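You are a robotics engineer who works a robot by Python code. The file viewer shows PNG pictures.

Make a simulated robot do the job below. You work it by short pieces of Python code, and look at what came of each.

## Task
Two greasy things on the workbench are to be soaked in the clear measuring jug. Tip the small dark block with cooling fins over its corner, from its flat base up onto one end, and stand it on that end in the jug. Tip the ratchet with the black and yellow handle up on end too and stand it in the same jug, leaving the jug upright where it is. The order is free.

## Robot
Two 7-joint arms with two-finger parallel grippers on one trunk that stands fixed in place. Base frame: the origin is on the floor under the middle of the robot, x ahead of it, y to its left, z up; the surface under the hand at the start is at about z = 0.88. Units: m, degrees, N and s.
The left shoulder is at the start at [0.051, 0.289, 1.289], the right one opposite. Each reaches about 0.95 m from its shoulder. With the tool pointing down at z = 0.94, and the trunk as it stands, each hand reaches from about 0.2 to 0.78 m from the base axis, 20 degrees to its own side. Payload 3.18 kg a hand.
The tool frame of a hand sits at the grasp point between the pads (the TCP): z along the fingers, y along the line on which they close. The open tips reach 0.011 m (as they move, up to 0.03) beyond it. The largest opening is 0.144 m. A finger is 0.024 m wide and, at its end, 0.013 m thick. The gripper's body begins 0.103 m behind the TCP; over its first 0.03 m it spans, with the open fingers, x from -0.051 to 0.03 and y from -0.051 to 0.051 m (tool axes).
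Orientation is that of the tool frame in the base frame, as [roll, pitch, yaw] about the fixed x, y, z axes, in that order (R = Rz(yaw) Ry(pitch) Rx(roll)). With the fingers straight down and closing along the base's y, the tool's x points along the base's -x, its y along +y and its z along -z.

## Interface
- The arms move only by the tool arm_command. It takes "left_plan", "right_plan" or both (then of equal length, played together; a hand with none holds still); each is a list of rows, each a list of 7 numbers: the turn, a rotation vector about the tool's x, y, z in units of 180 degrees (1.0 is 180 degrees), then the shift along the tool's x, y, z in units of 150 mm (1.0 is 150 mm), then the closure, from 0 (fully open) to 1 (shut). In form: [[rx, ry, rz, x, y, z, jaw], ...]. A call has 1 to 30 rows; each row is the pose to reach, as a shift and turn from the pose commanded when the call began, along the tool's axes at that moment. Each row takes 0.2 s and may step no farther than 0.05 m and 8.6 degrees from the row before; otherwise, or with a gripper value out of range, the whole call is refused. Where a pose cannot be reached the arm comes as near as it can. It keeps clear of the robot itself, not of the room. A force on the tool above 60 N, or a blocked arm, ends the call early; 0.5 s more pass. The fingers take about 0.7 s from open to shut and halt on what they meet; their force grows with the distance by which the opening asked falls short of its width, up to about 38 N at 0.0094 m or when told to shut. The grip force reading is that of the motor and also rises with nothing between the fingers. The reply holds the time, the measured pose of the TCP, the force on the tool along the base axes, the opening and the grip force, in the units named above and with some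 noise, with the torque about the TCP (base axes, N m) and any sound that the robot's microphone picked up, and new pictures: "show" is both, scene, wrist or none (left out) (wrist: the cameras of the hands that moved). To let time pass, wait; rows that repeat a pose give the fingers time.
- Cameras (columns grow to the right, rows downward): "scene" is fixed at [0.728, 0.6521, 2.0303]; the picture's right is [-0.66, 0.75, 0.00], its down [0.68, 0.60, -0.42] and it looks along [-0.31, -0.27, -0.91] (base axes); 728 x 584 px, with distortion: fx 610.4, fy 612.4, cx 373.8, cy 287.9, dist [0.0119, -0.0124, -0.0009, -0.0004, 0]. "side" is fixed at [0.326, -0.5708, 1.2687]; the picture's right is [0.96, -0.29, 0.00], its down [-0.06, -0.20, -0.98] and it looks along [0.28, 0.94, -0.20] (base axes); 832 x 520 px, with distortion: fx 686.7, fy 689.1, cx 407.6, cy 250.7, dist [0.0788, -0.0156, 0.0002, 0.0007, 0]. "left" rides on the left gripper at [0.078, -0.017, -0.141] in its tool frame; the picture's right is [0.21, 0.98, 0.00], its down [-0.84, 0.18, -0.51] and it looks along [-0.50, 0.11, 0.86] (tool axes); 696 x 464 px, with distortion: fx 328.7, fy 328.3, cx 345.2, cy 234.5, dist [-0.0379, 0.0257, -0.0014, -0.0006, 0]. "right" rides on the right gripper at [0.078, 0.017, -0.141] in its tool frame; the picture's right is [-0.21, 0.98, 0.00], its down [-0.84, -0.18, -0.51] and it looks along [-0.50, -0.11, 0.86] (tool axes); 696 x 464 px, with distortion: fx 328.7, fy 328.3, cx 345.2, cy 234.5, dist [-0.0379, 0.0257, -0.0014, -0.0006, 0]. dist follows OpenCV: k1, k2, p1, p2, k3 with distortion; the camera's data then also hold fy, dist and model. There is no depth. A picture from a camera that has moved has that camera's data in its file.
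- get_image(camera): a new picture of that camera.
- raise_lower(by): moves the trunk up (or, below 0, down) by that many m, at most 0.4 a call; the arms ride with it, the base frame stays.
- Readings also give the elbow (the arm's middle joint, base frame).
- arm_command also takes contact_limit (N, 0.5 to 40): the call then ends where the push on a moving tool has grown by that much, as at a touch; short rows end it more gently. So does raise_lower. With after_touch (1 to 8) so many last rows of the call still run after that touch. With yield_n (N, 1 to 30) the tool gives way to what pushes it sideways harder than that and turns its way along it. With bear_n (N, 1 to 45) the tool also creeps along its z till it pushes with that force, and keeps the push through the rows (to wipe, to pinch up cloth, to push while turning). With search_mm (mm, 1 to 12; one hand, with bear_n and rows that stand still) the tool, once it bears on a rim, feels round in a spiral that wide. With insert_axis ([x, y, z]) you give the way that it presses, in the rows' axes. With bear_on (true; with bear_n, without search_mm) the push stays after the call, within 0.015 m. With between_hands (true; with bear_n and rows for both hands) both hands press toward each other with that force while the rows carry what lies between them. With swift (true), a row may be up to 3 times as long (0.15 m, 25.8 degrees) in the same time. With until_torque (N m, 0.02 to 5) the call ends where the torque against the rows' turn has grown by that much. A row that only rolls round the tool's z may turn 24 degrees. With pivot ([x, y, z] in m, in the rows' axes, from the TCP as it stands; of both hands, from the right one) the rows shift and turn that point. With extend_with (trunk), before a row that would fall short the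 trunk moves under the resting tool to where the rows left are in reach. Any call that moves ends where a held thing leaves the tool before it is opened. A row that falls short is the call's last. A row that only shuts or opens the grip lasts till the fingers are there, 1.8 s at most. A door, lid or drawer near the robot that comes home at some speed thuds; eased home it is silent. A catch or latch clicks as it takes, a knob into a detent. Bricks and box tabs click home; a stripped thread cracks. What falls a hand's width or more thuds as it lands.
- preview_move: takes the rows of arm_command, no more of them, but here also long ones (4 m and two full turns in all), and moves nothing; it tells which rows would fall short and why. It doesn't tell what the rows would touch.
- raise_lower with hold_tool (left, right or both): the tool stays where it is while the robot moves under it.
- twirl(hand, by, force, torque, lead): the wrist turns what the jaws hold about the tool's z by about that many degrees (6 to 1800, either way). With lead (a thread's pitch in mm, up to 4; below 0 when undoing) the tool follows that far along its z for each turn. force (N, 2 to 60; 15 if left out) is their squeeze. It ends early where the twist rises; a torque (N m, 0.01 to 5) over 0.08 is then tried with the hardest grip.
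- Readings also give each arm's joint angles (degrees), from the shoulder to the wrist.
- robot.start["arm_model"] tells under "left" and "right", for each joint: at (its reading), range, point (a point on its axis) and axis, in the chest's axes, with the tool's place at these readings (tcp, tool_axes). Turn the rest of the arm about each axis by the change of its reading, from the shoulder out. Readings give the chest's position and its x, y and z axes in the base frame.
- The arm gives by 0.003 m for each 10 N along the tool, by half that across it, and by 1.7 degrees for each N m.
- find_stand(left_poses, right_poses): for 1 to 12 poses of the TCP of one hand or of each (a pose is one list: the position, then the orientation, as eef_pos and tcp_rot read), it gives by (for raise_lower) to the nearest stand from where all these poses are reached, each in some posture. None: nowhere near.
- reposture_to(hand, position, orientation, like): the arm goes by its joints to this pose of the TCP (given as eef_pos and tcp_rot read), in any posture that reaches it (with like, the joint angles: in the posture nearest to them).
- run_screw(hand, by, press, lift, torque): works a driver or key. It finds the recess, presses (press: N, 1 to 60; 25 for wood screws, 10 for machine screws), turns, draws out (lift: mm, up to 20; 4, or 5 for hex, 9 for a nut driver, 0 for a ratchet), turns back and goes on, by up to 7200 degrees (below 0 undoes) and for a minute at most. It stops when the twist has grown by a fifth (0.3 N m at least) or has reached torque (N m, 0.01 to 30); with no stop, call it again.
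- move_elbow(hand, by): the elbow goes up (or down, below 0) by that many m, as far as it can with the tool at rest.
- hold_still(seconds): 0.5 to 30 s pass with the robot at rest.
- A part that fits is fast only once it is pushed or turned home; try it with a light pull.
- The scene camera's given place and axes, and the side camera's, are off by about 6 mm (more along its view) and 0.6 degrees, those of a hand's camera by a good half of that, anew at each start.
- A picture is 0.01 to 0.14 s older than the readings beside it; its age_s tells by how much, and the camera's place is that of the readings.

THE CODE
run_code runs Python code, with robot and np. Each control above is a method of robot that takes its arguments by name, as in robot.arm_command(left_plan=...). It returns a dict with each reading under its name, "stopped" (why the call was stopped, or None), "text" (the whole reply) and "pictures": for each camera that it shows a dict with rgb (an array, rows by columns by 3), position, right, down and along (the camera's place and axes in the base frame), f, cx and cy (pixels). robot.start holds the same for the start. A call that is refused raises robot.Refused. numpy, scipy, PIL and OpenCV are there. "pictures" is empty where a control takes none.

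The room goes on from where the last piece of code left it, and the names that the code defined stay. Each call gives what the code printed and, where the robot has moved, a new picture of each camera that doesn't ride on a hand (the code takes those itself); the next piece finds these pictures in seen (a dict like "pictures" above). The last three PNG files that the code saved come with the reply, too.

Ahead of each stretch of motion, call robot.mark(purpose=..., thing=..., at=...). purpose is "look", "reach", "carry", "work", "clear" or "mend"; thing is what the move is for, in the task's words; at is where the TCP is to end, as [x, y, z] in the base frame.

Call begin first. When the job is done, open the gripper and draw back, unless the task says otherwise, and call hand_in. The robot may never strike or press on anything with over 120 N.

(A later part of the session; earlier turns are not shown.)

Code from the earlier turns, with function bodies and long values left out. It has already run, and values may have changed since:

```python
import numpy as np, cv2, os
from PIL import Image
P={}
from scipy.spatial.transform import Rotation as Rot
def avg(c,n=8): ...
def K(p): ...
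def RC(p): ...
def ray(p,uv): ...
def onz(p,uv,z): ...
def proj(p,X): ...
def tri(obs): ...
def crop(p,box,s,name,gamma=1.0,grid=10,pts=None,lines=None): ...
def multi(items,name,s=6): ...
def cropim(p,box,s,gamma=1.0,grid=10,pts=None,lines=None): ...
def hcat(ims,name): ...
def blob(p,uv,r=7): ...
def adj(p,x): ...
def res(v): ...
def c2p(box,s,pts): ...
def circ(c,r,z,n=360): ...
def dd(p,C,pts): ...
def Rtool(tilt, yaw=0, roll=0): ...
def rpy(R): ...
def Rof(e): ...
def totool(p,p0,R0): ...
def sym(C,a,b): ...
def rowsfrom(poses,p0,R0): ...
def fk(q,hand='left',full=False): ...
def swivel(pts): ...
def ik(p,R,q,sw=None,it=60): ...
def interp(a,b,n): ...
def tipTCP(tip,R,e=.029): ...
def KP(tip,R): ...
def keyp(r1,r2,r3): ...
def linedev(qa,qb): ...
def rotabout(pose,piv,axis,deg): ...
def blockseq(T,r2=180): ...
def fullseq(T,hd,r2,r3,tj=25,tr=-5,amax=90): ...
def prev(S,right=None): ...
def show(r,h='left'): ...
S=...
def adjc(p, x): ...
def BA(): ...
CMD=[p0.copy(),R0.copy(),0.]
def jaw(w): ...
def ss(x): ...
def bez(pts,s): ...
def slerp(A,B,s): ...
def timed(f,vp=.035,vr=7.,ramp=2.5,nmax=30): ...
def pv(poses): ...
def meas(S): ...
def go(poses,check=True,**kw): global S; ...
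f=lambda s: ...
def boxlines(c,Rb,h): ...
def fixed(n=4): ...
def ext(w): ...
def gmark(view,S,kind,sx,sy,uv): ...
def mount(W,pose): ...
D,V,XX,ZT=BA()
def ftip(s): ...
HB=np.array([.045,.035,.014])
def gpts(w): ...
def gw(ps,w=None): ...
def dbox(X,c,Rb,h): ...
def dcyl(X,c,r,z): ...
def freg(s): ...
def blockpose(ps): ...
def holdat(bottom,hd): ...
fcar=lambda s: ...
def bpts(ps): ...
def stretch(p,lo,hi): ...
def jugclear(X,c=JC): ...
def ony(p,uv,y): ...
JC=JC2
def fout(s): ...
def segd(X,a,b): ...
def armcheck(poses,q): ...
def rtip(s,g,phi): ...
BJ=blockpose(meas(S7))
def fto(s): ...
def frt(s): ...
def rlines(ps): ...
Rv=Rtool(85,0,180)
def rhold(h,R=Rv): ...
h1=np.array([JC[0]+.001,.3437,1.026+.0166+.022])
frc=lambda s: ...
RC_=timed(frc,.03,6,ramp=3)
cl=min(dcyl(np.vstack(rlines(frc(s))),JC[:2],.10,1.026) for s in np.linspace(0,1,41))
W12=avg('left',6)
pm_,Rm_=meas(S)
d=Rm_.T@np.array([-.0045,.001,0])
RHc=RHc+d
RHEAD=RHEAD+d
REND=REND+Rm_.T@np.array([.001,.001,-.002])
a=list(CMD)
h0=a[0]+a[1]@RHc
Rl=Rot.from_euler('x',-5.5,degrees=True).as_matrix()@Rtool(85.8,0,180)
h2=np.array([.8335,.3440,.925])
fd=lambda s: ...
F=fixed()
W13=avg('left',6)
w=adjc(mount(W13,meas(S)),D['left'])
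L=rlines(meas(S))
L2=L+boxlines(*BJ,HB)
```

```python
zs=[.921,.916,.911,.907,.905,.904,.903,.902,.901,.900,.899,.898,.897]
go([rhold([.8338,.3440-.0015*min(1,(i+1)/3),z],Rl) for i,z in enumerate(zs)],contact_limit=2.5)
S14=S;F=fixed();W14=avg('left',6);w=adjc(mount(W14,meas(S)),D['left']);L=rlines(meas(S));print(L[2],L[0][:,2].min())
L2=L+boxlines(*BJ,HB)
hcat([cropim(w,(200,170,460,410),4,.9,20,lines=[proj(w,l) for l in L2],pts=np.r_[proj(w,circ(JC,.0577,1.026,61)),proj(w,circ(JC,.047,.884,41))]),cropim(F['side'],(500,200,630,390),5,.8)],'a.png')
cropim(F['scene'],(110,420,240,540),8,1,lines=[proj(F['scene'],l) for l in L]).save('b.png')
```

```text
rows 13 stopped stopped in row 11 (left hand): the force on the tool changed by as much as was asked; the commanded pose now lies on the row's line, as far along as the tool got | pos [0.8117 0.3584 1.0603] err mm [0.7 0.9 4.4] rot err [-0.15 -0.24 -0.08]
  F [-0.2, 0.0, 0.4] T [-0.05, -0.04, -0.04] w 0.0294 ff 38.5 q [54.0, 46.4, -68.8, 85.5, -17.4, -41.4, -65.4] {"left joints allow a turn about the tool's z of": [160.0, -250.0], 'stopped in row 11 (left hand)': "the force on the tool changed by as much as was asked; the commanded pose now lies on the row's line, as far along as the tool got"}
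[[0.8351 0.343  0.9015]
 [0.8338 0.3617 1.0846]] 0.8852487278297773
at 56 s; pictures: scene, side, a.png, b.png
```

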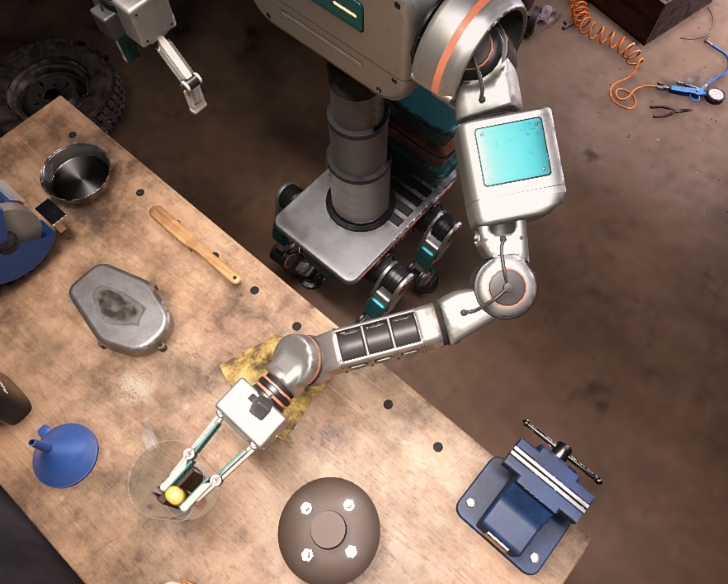

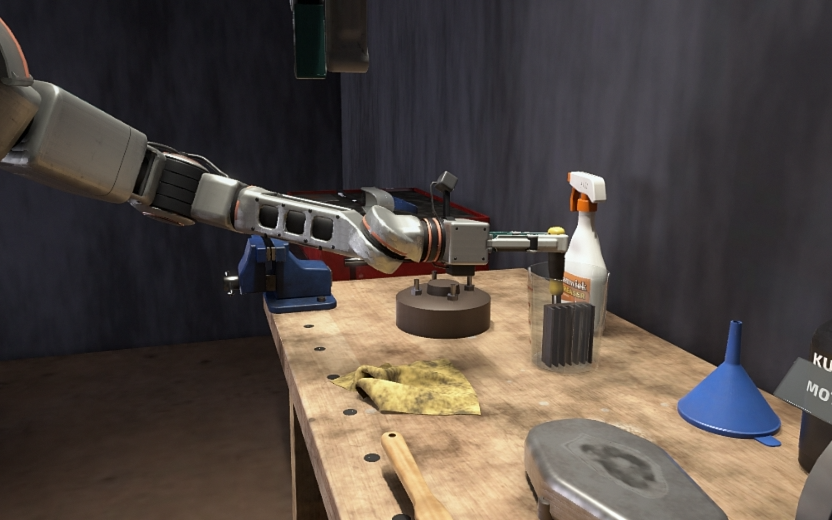

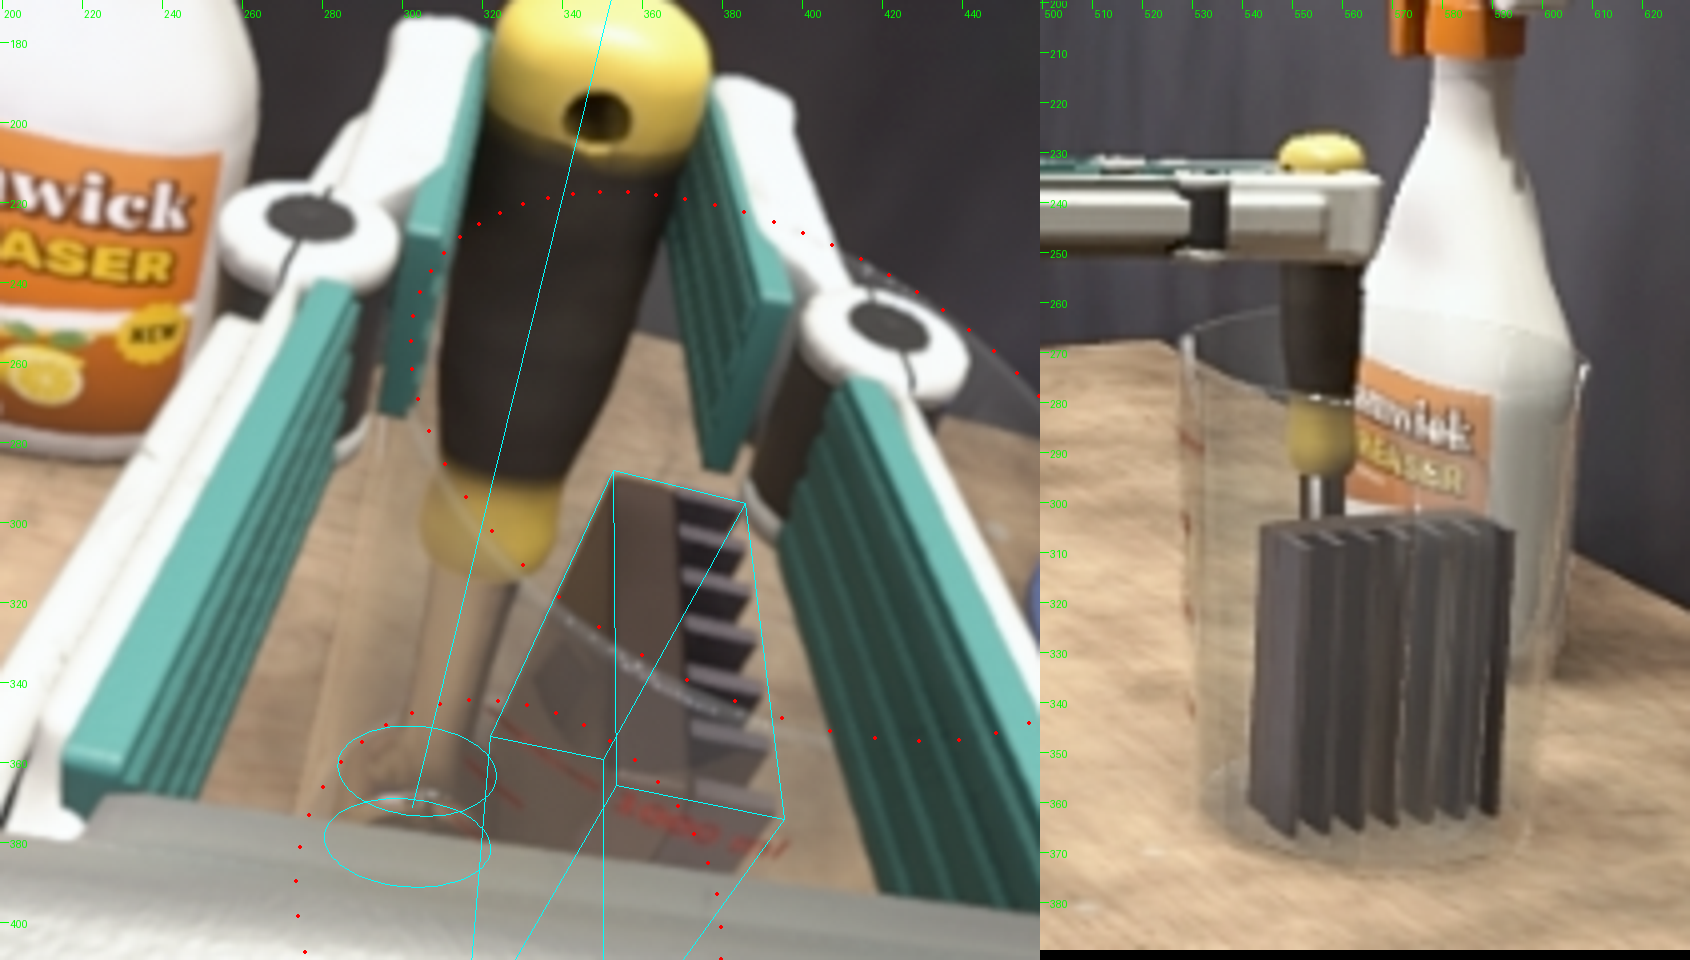

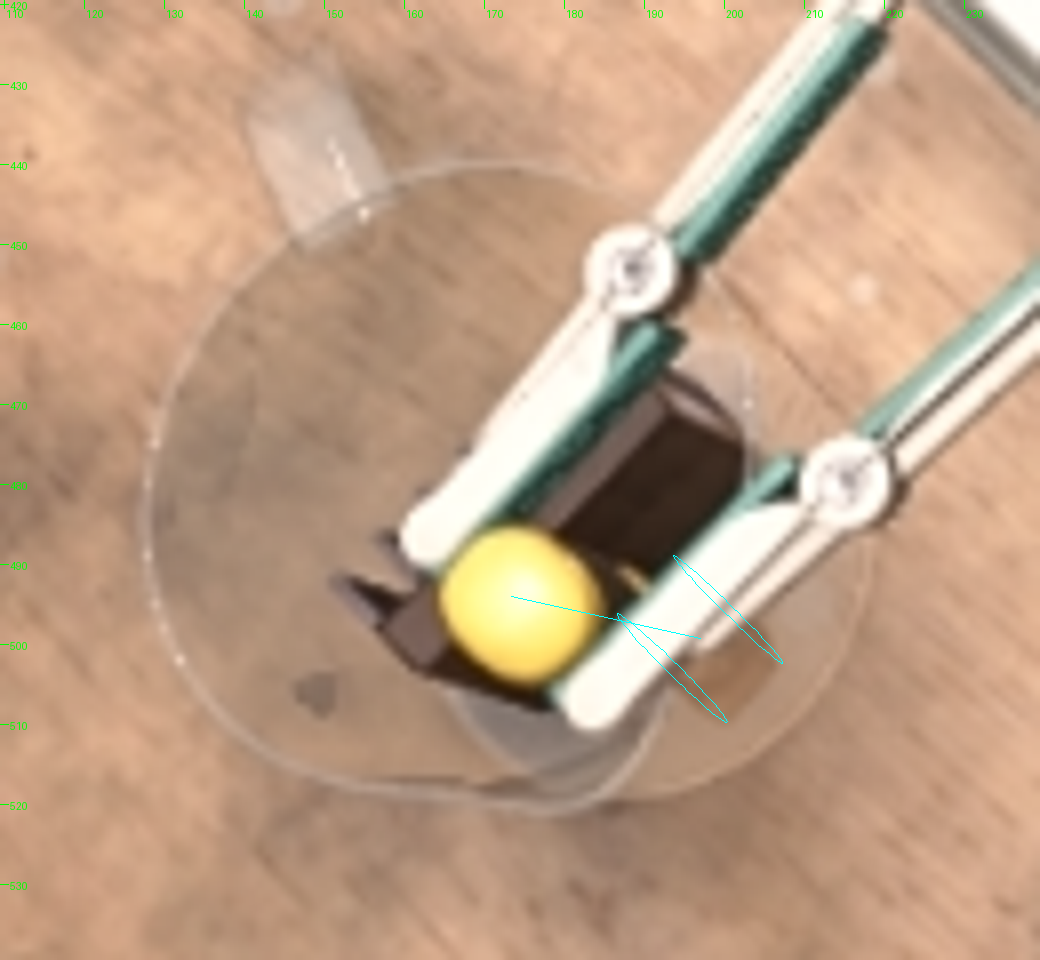

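```python
a=list(CMD);endp=a[0]+np.array([-.13,0,.07])
robot.mark(purpose='clear',thing='ratchet with the black and yellow handle',at=[float(x) for x in endp])
go([(a[0],a[1],jaw(.06))],check=False)
F=fixed();W15=avg('left',4);w=adjc(mount(W15,meas(S)),D['left'])
hcat([cropim(w,(200,130,460,410),3,.9,20),cropim(F['side'],(500,200,630,390),5,.8)],'a.png')
cropim(F['scene'],(110,420,240,540),6,1).save('b.png')
```

```text
rows 1 stopped None | pos [0.8117 0.3583 1.0602] err mm [ 0.  -0.1 -0.1] rot err [ 0.38  0.33 -0.03]
  F [-0.4, -0.5, -0.4] T [0.01, -0.02, -0.04] w 0.0597 ff 0.0 q [54.3, 46.5, -69.2, 85.6, -16.6, -41.6, -66.1] {'left_mean force': [-0.02, 0.19, 0.39], 'right_mean force': [0.19, 0.37, -0.16], "left joints allow a turn about the tool's z of": [160.0, -250.0]}
at 57 s; pictures: scene, side, a.png, b.png
```

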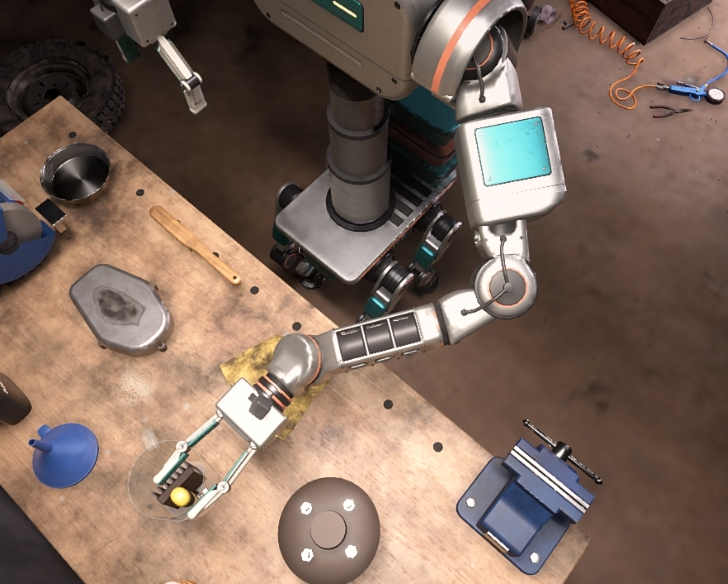

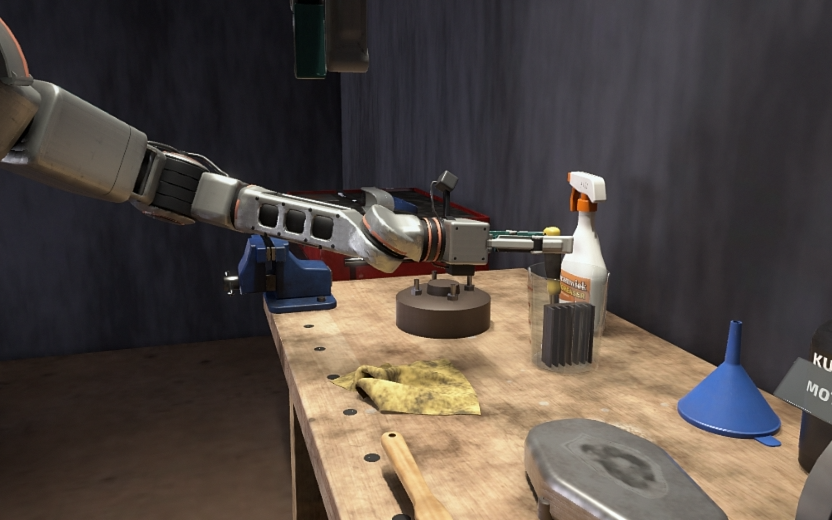

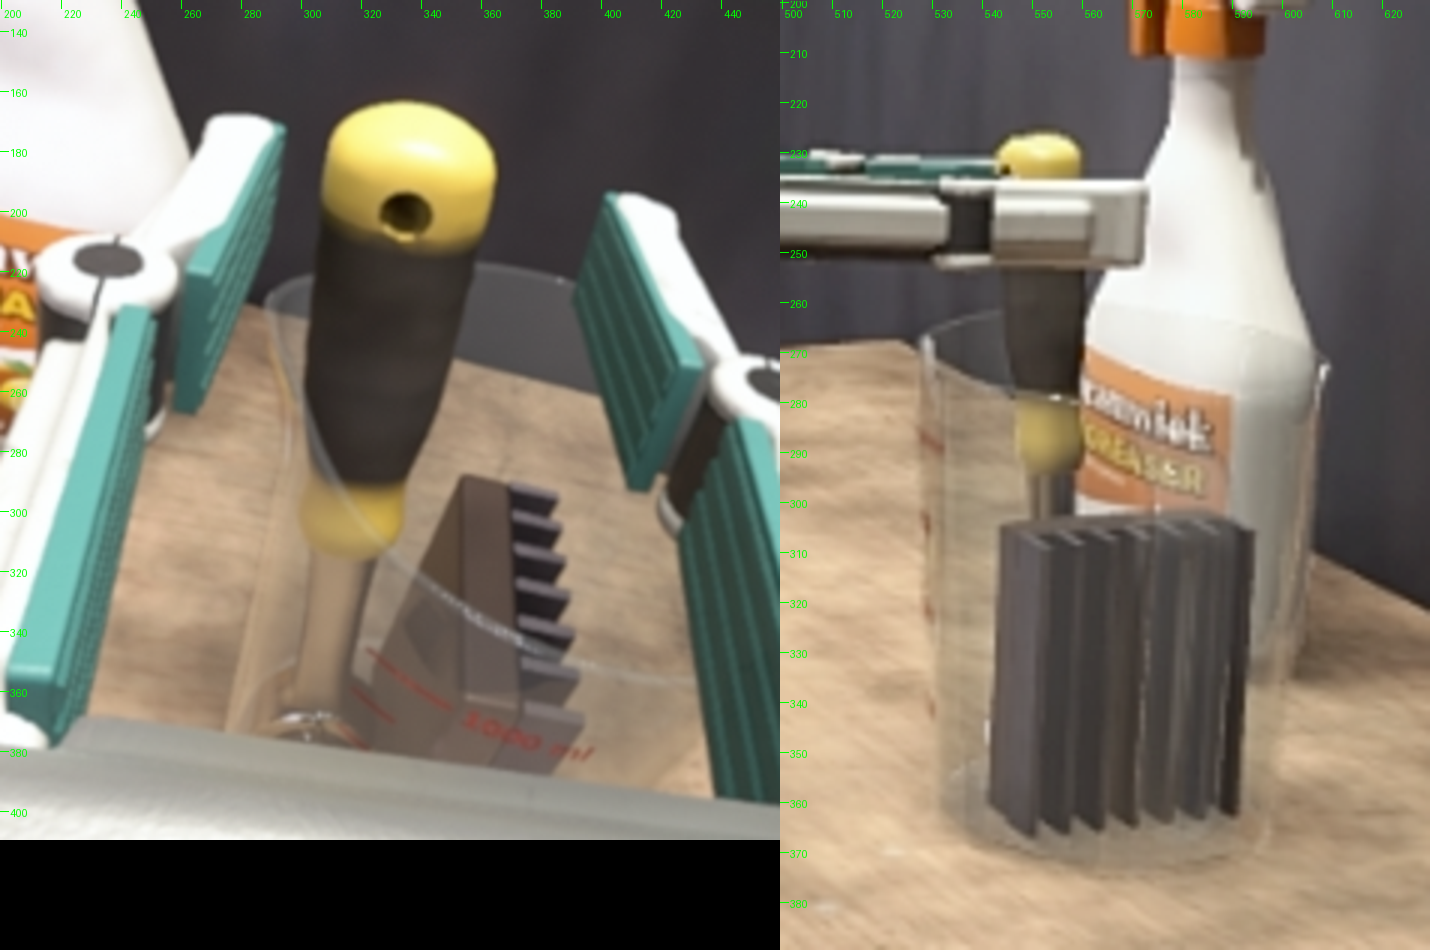

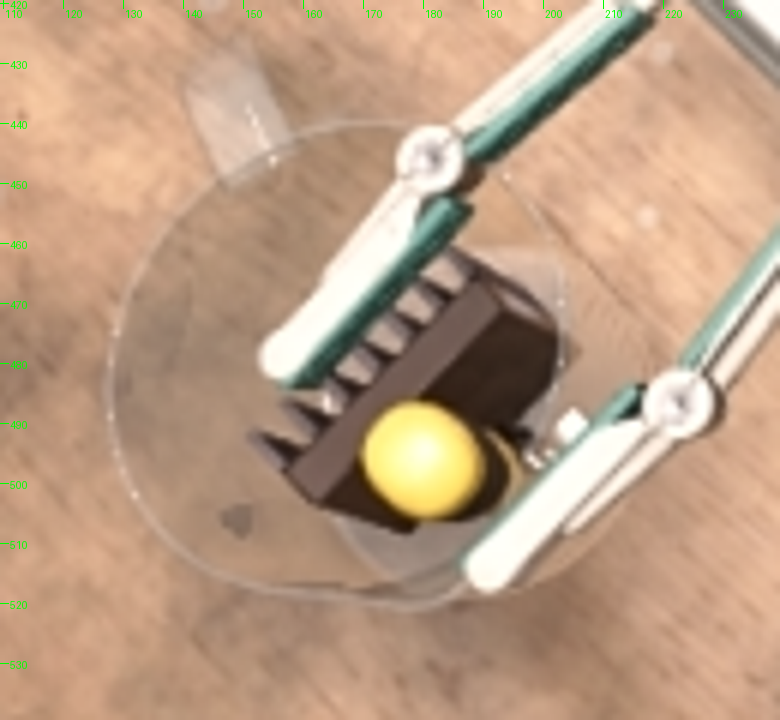

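```python
a=list(CMD)
fb=lambda s:(bez([a[0],a[0]+[-.06,.002,.02],endp],s),a[1],a[2])
go(timed(fb,.025,6,ramp=3))
F=fixed(6);W16=avg('left',4);w=adjc(mount(W16,meas(S)),D['left'])
hcat([cropim(w,(240,120,480,330),4,.9,20,pts=proj(w,circ(JC,.0577,1.026,41))),cropim(F['side'],(500,200,630,390),5,.8)],'a.png')
cropim(F['scene'],(110,420,240,540),6,1).save('b.png')
df=np.abs(F['scene']['rgb'].astype(int)-P['scene']['rgb']).max(2);Image.fromarray(np.clip(df*3,0,255).astype(np.uint8)).save('c.png')
```

```text
rows 9 stopped None | pos [0.6804 0.3575 1.1315] err mm [-1.3 -0.9  1.2] rot err [0.3  0.4  0.17]
  F [0.4, -0.1, -0.2] T [-0.03, 0.01, -0.01] w 0.0597 ff 0.0 q [49.6, 64.0, -65.5, 118.8, -1.7, -59.7, -68.3] {"left joints allow a turn about the tool's z of": [150.0, -270.0]}
at 59 s; pictures: scene, side, a.png, b.png, c.png
```

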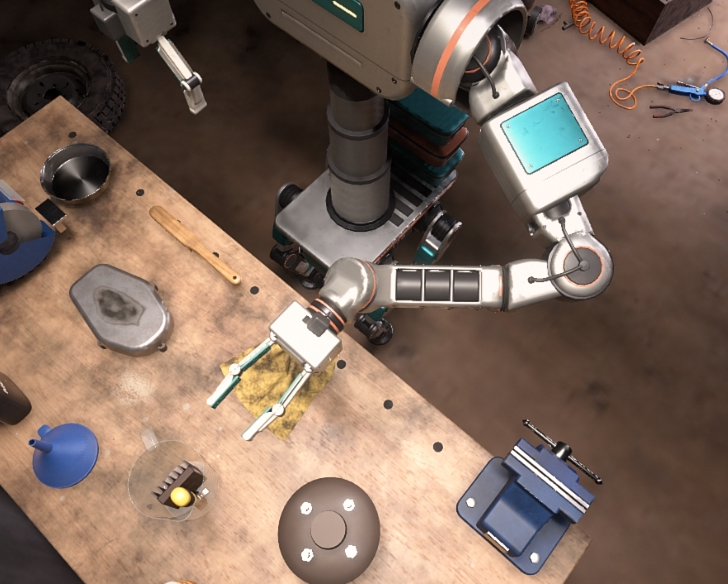

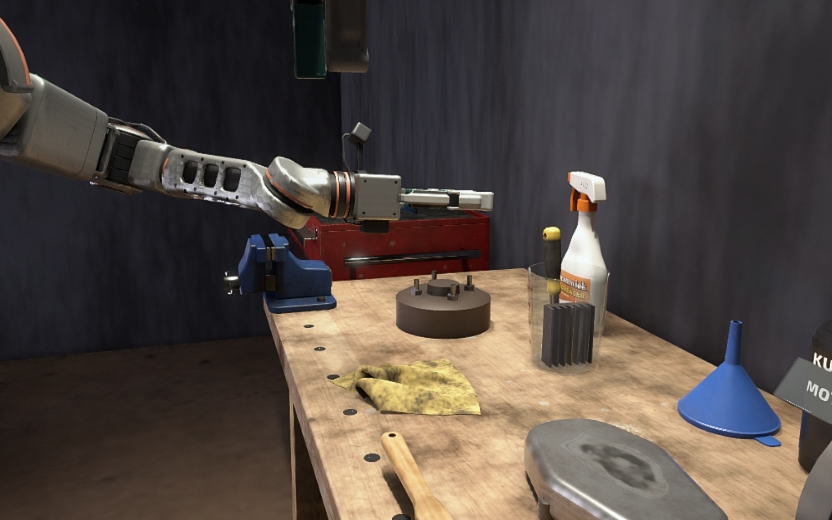

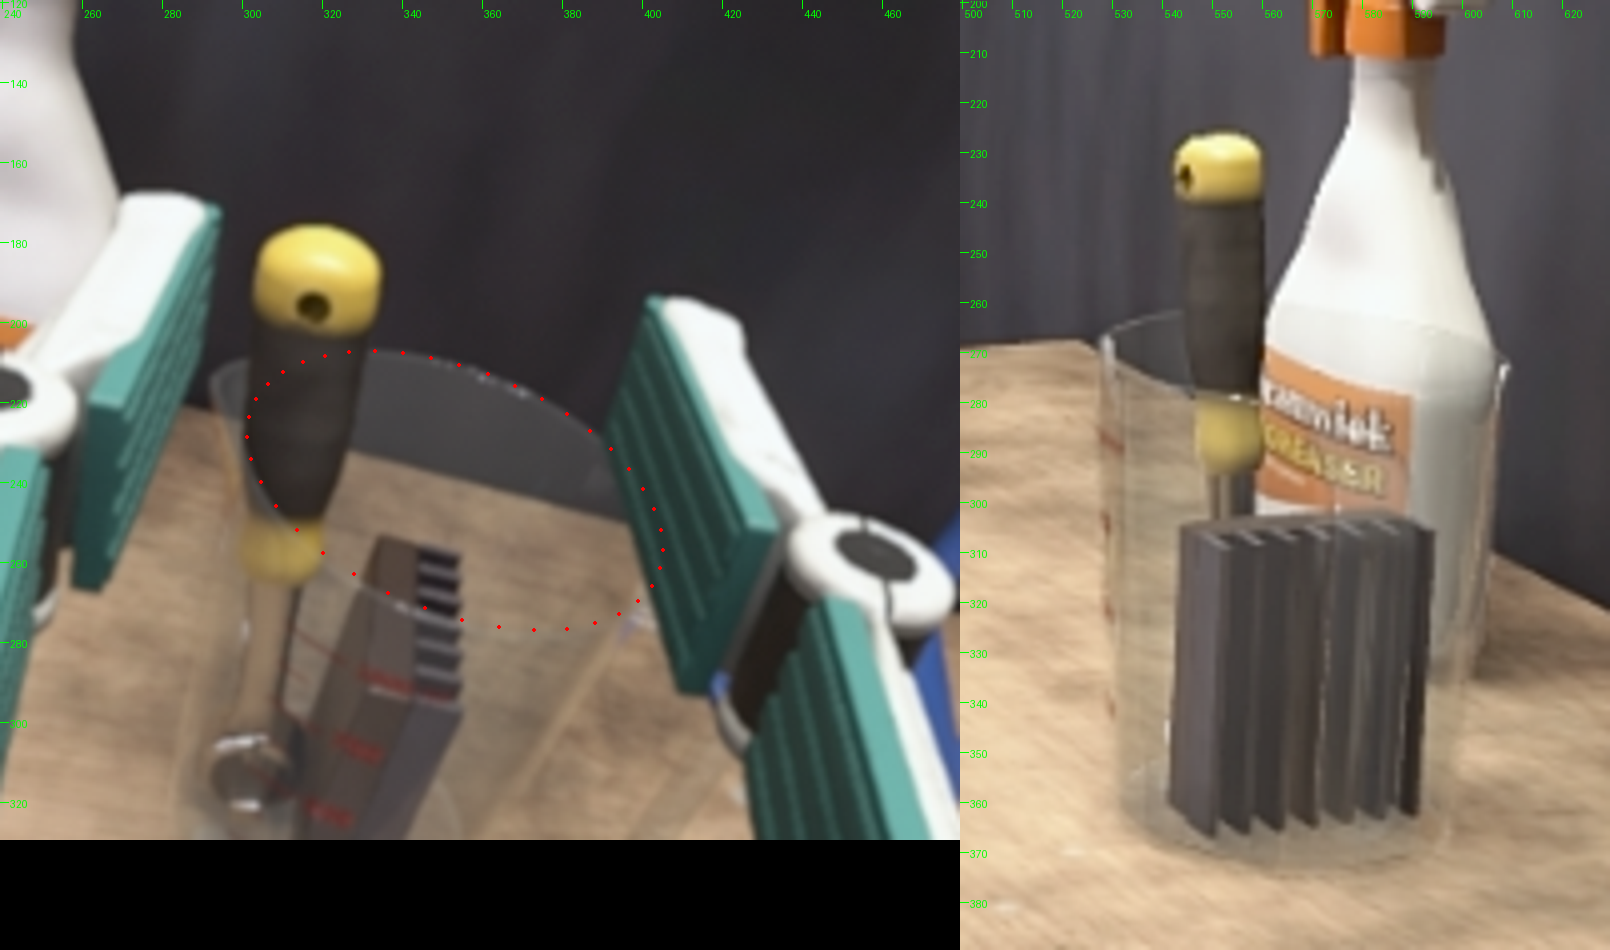

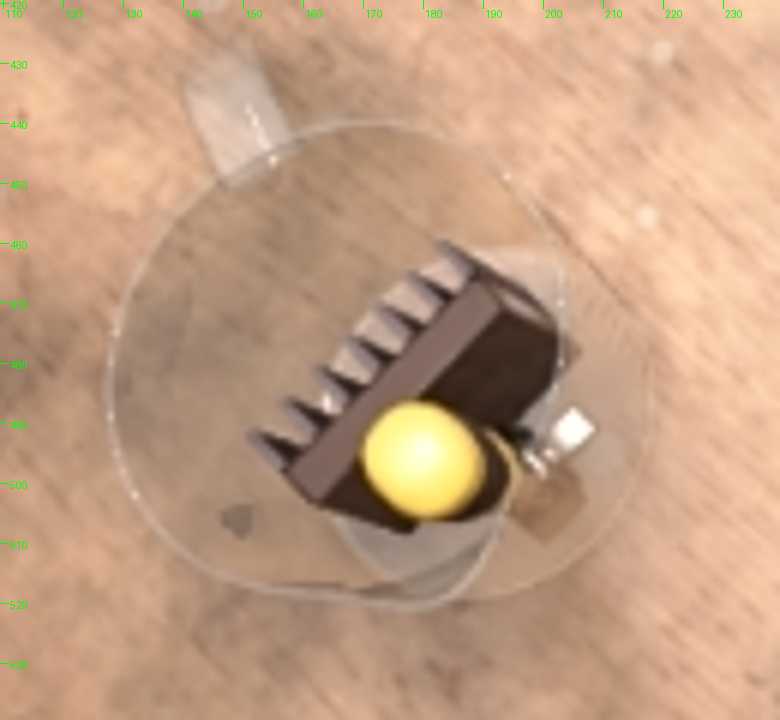

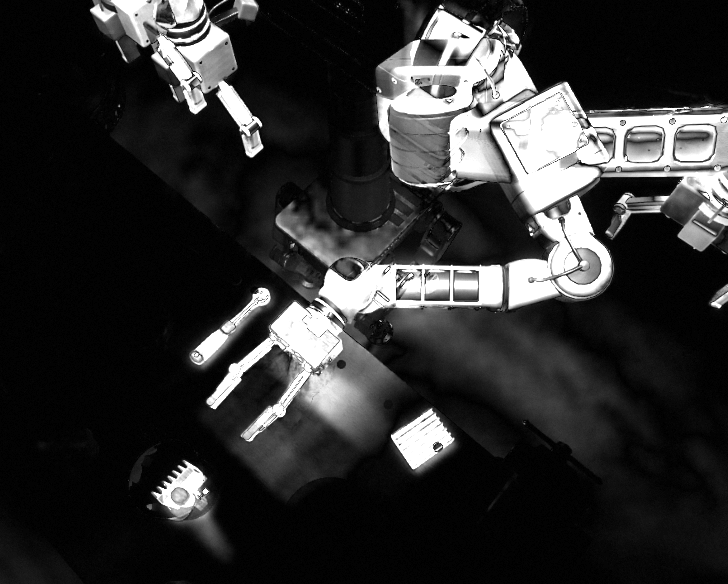

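Request:
hand_in()

```text
Handed in.
```

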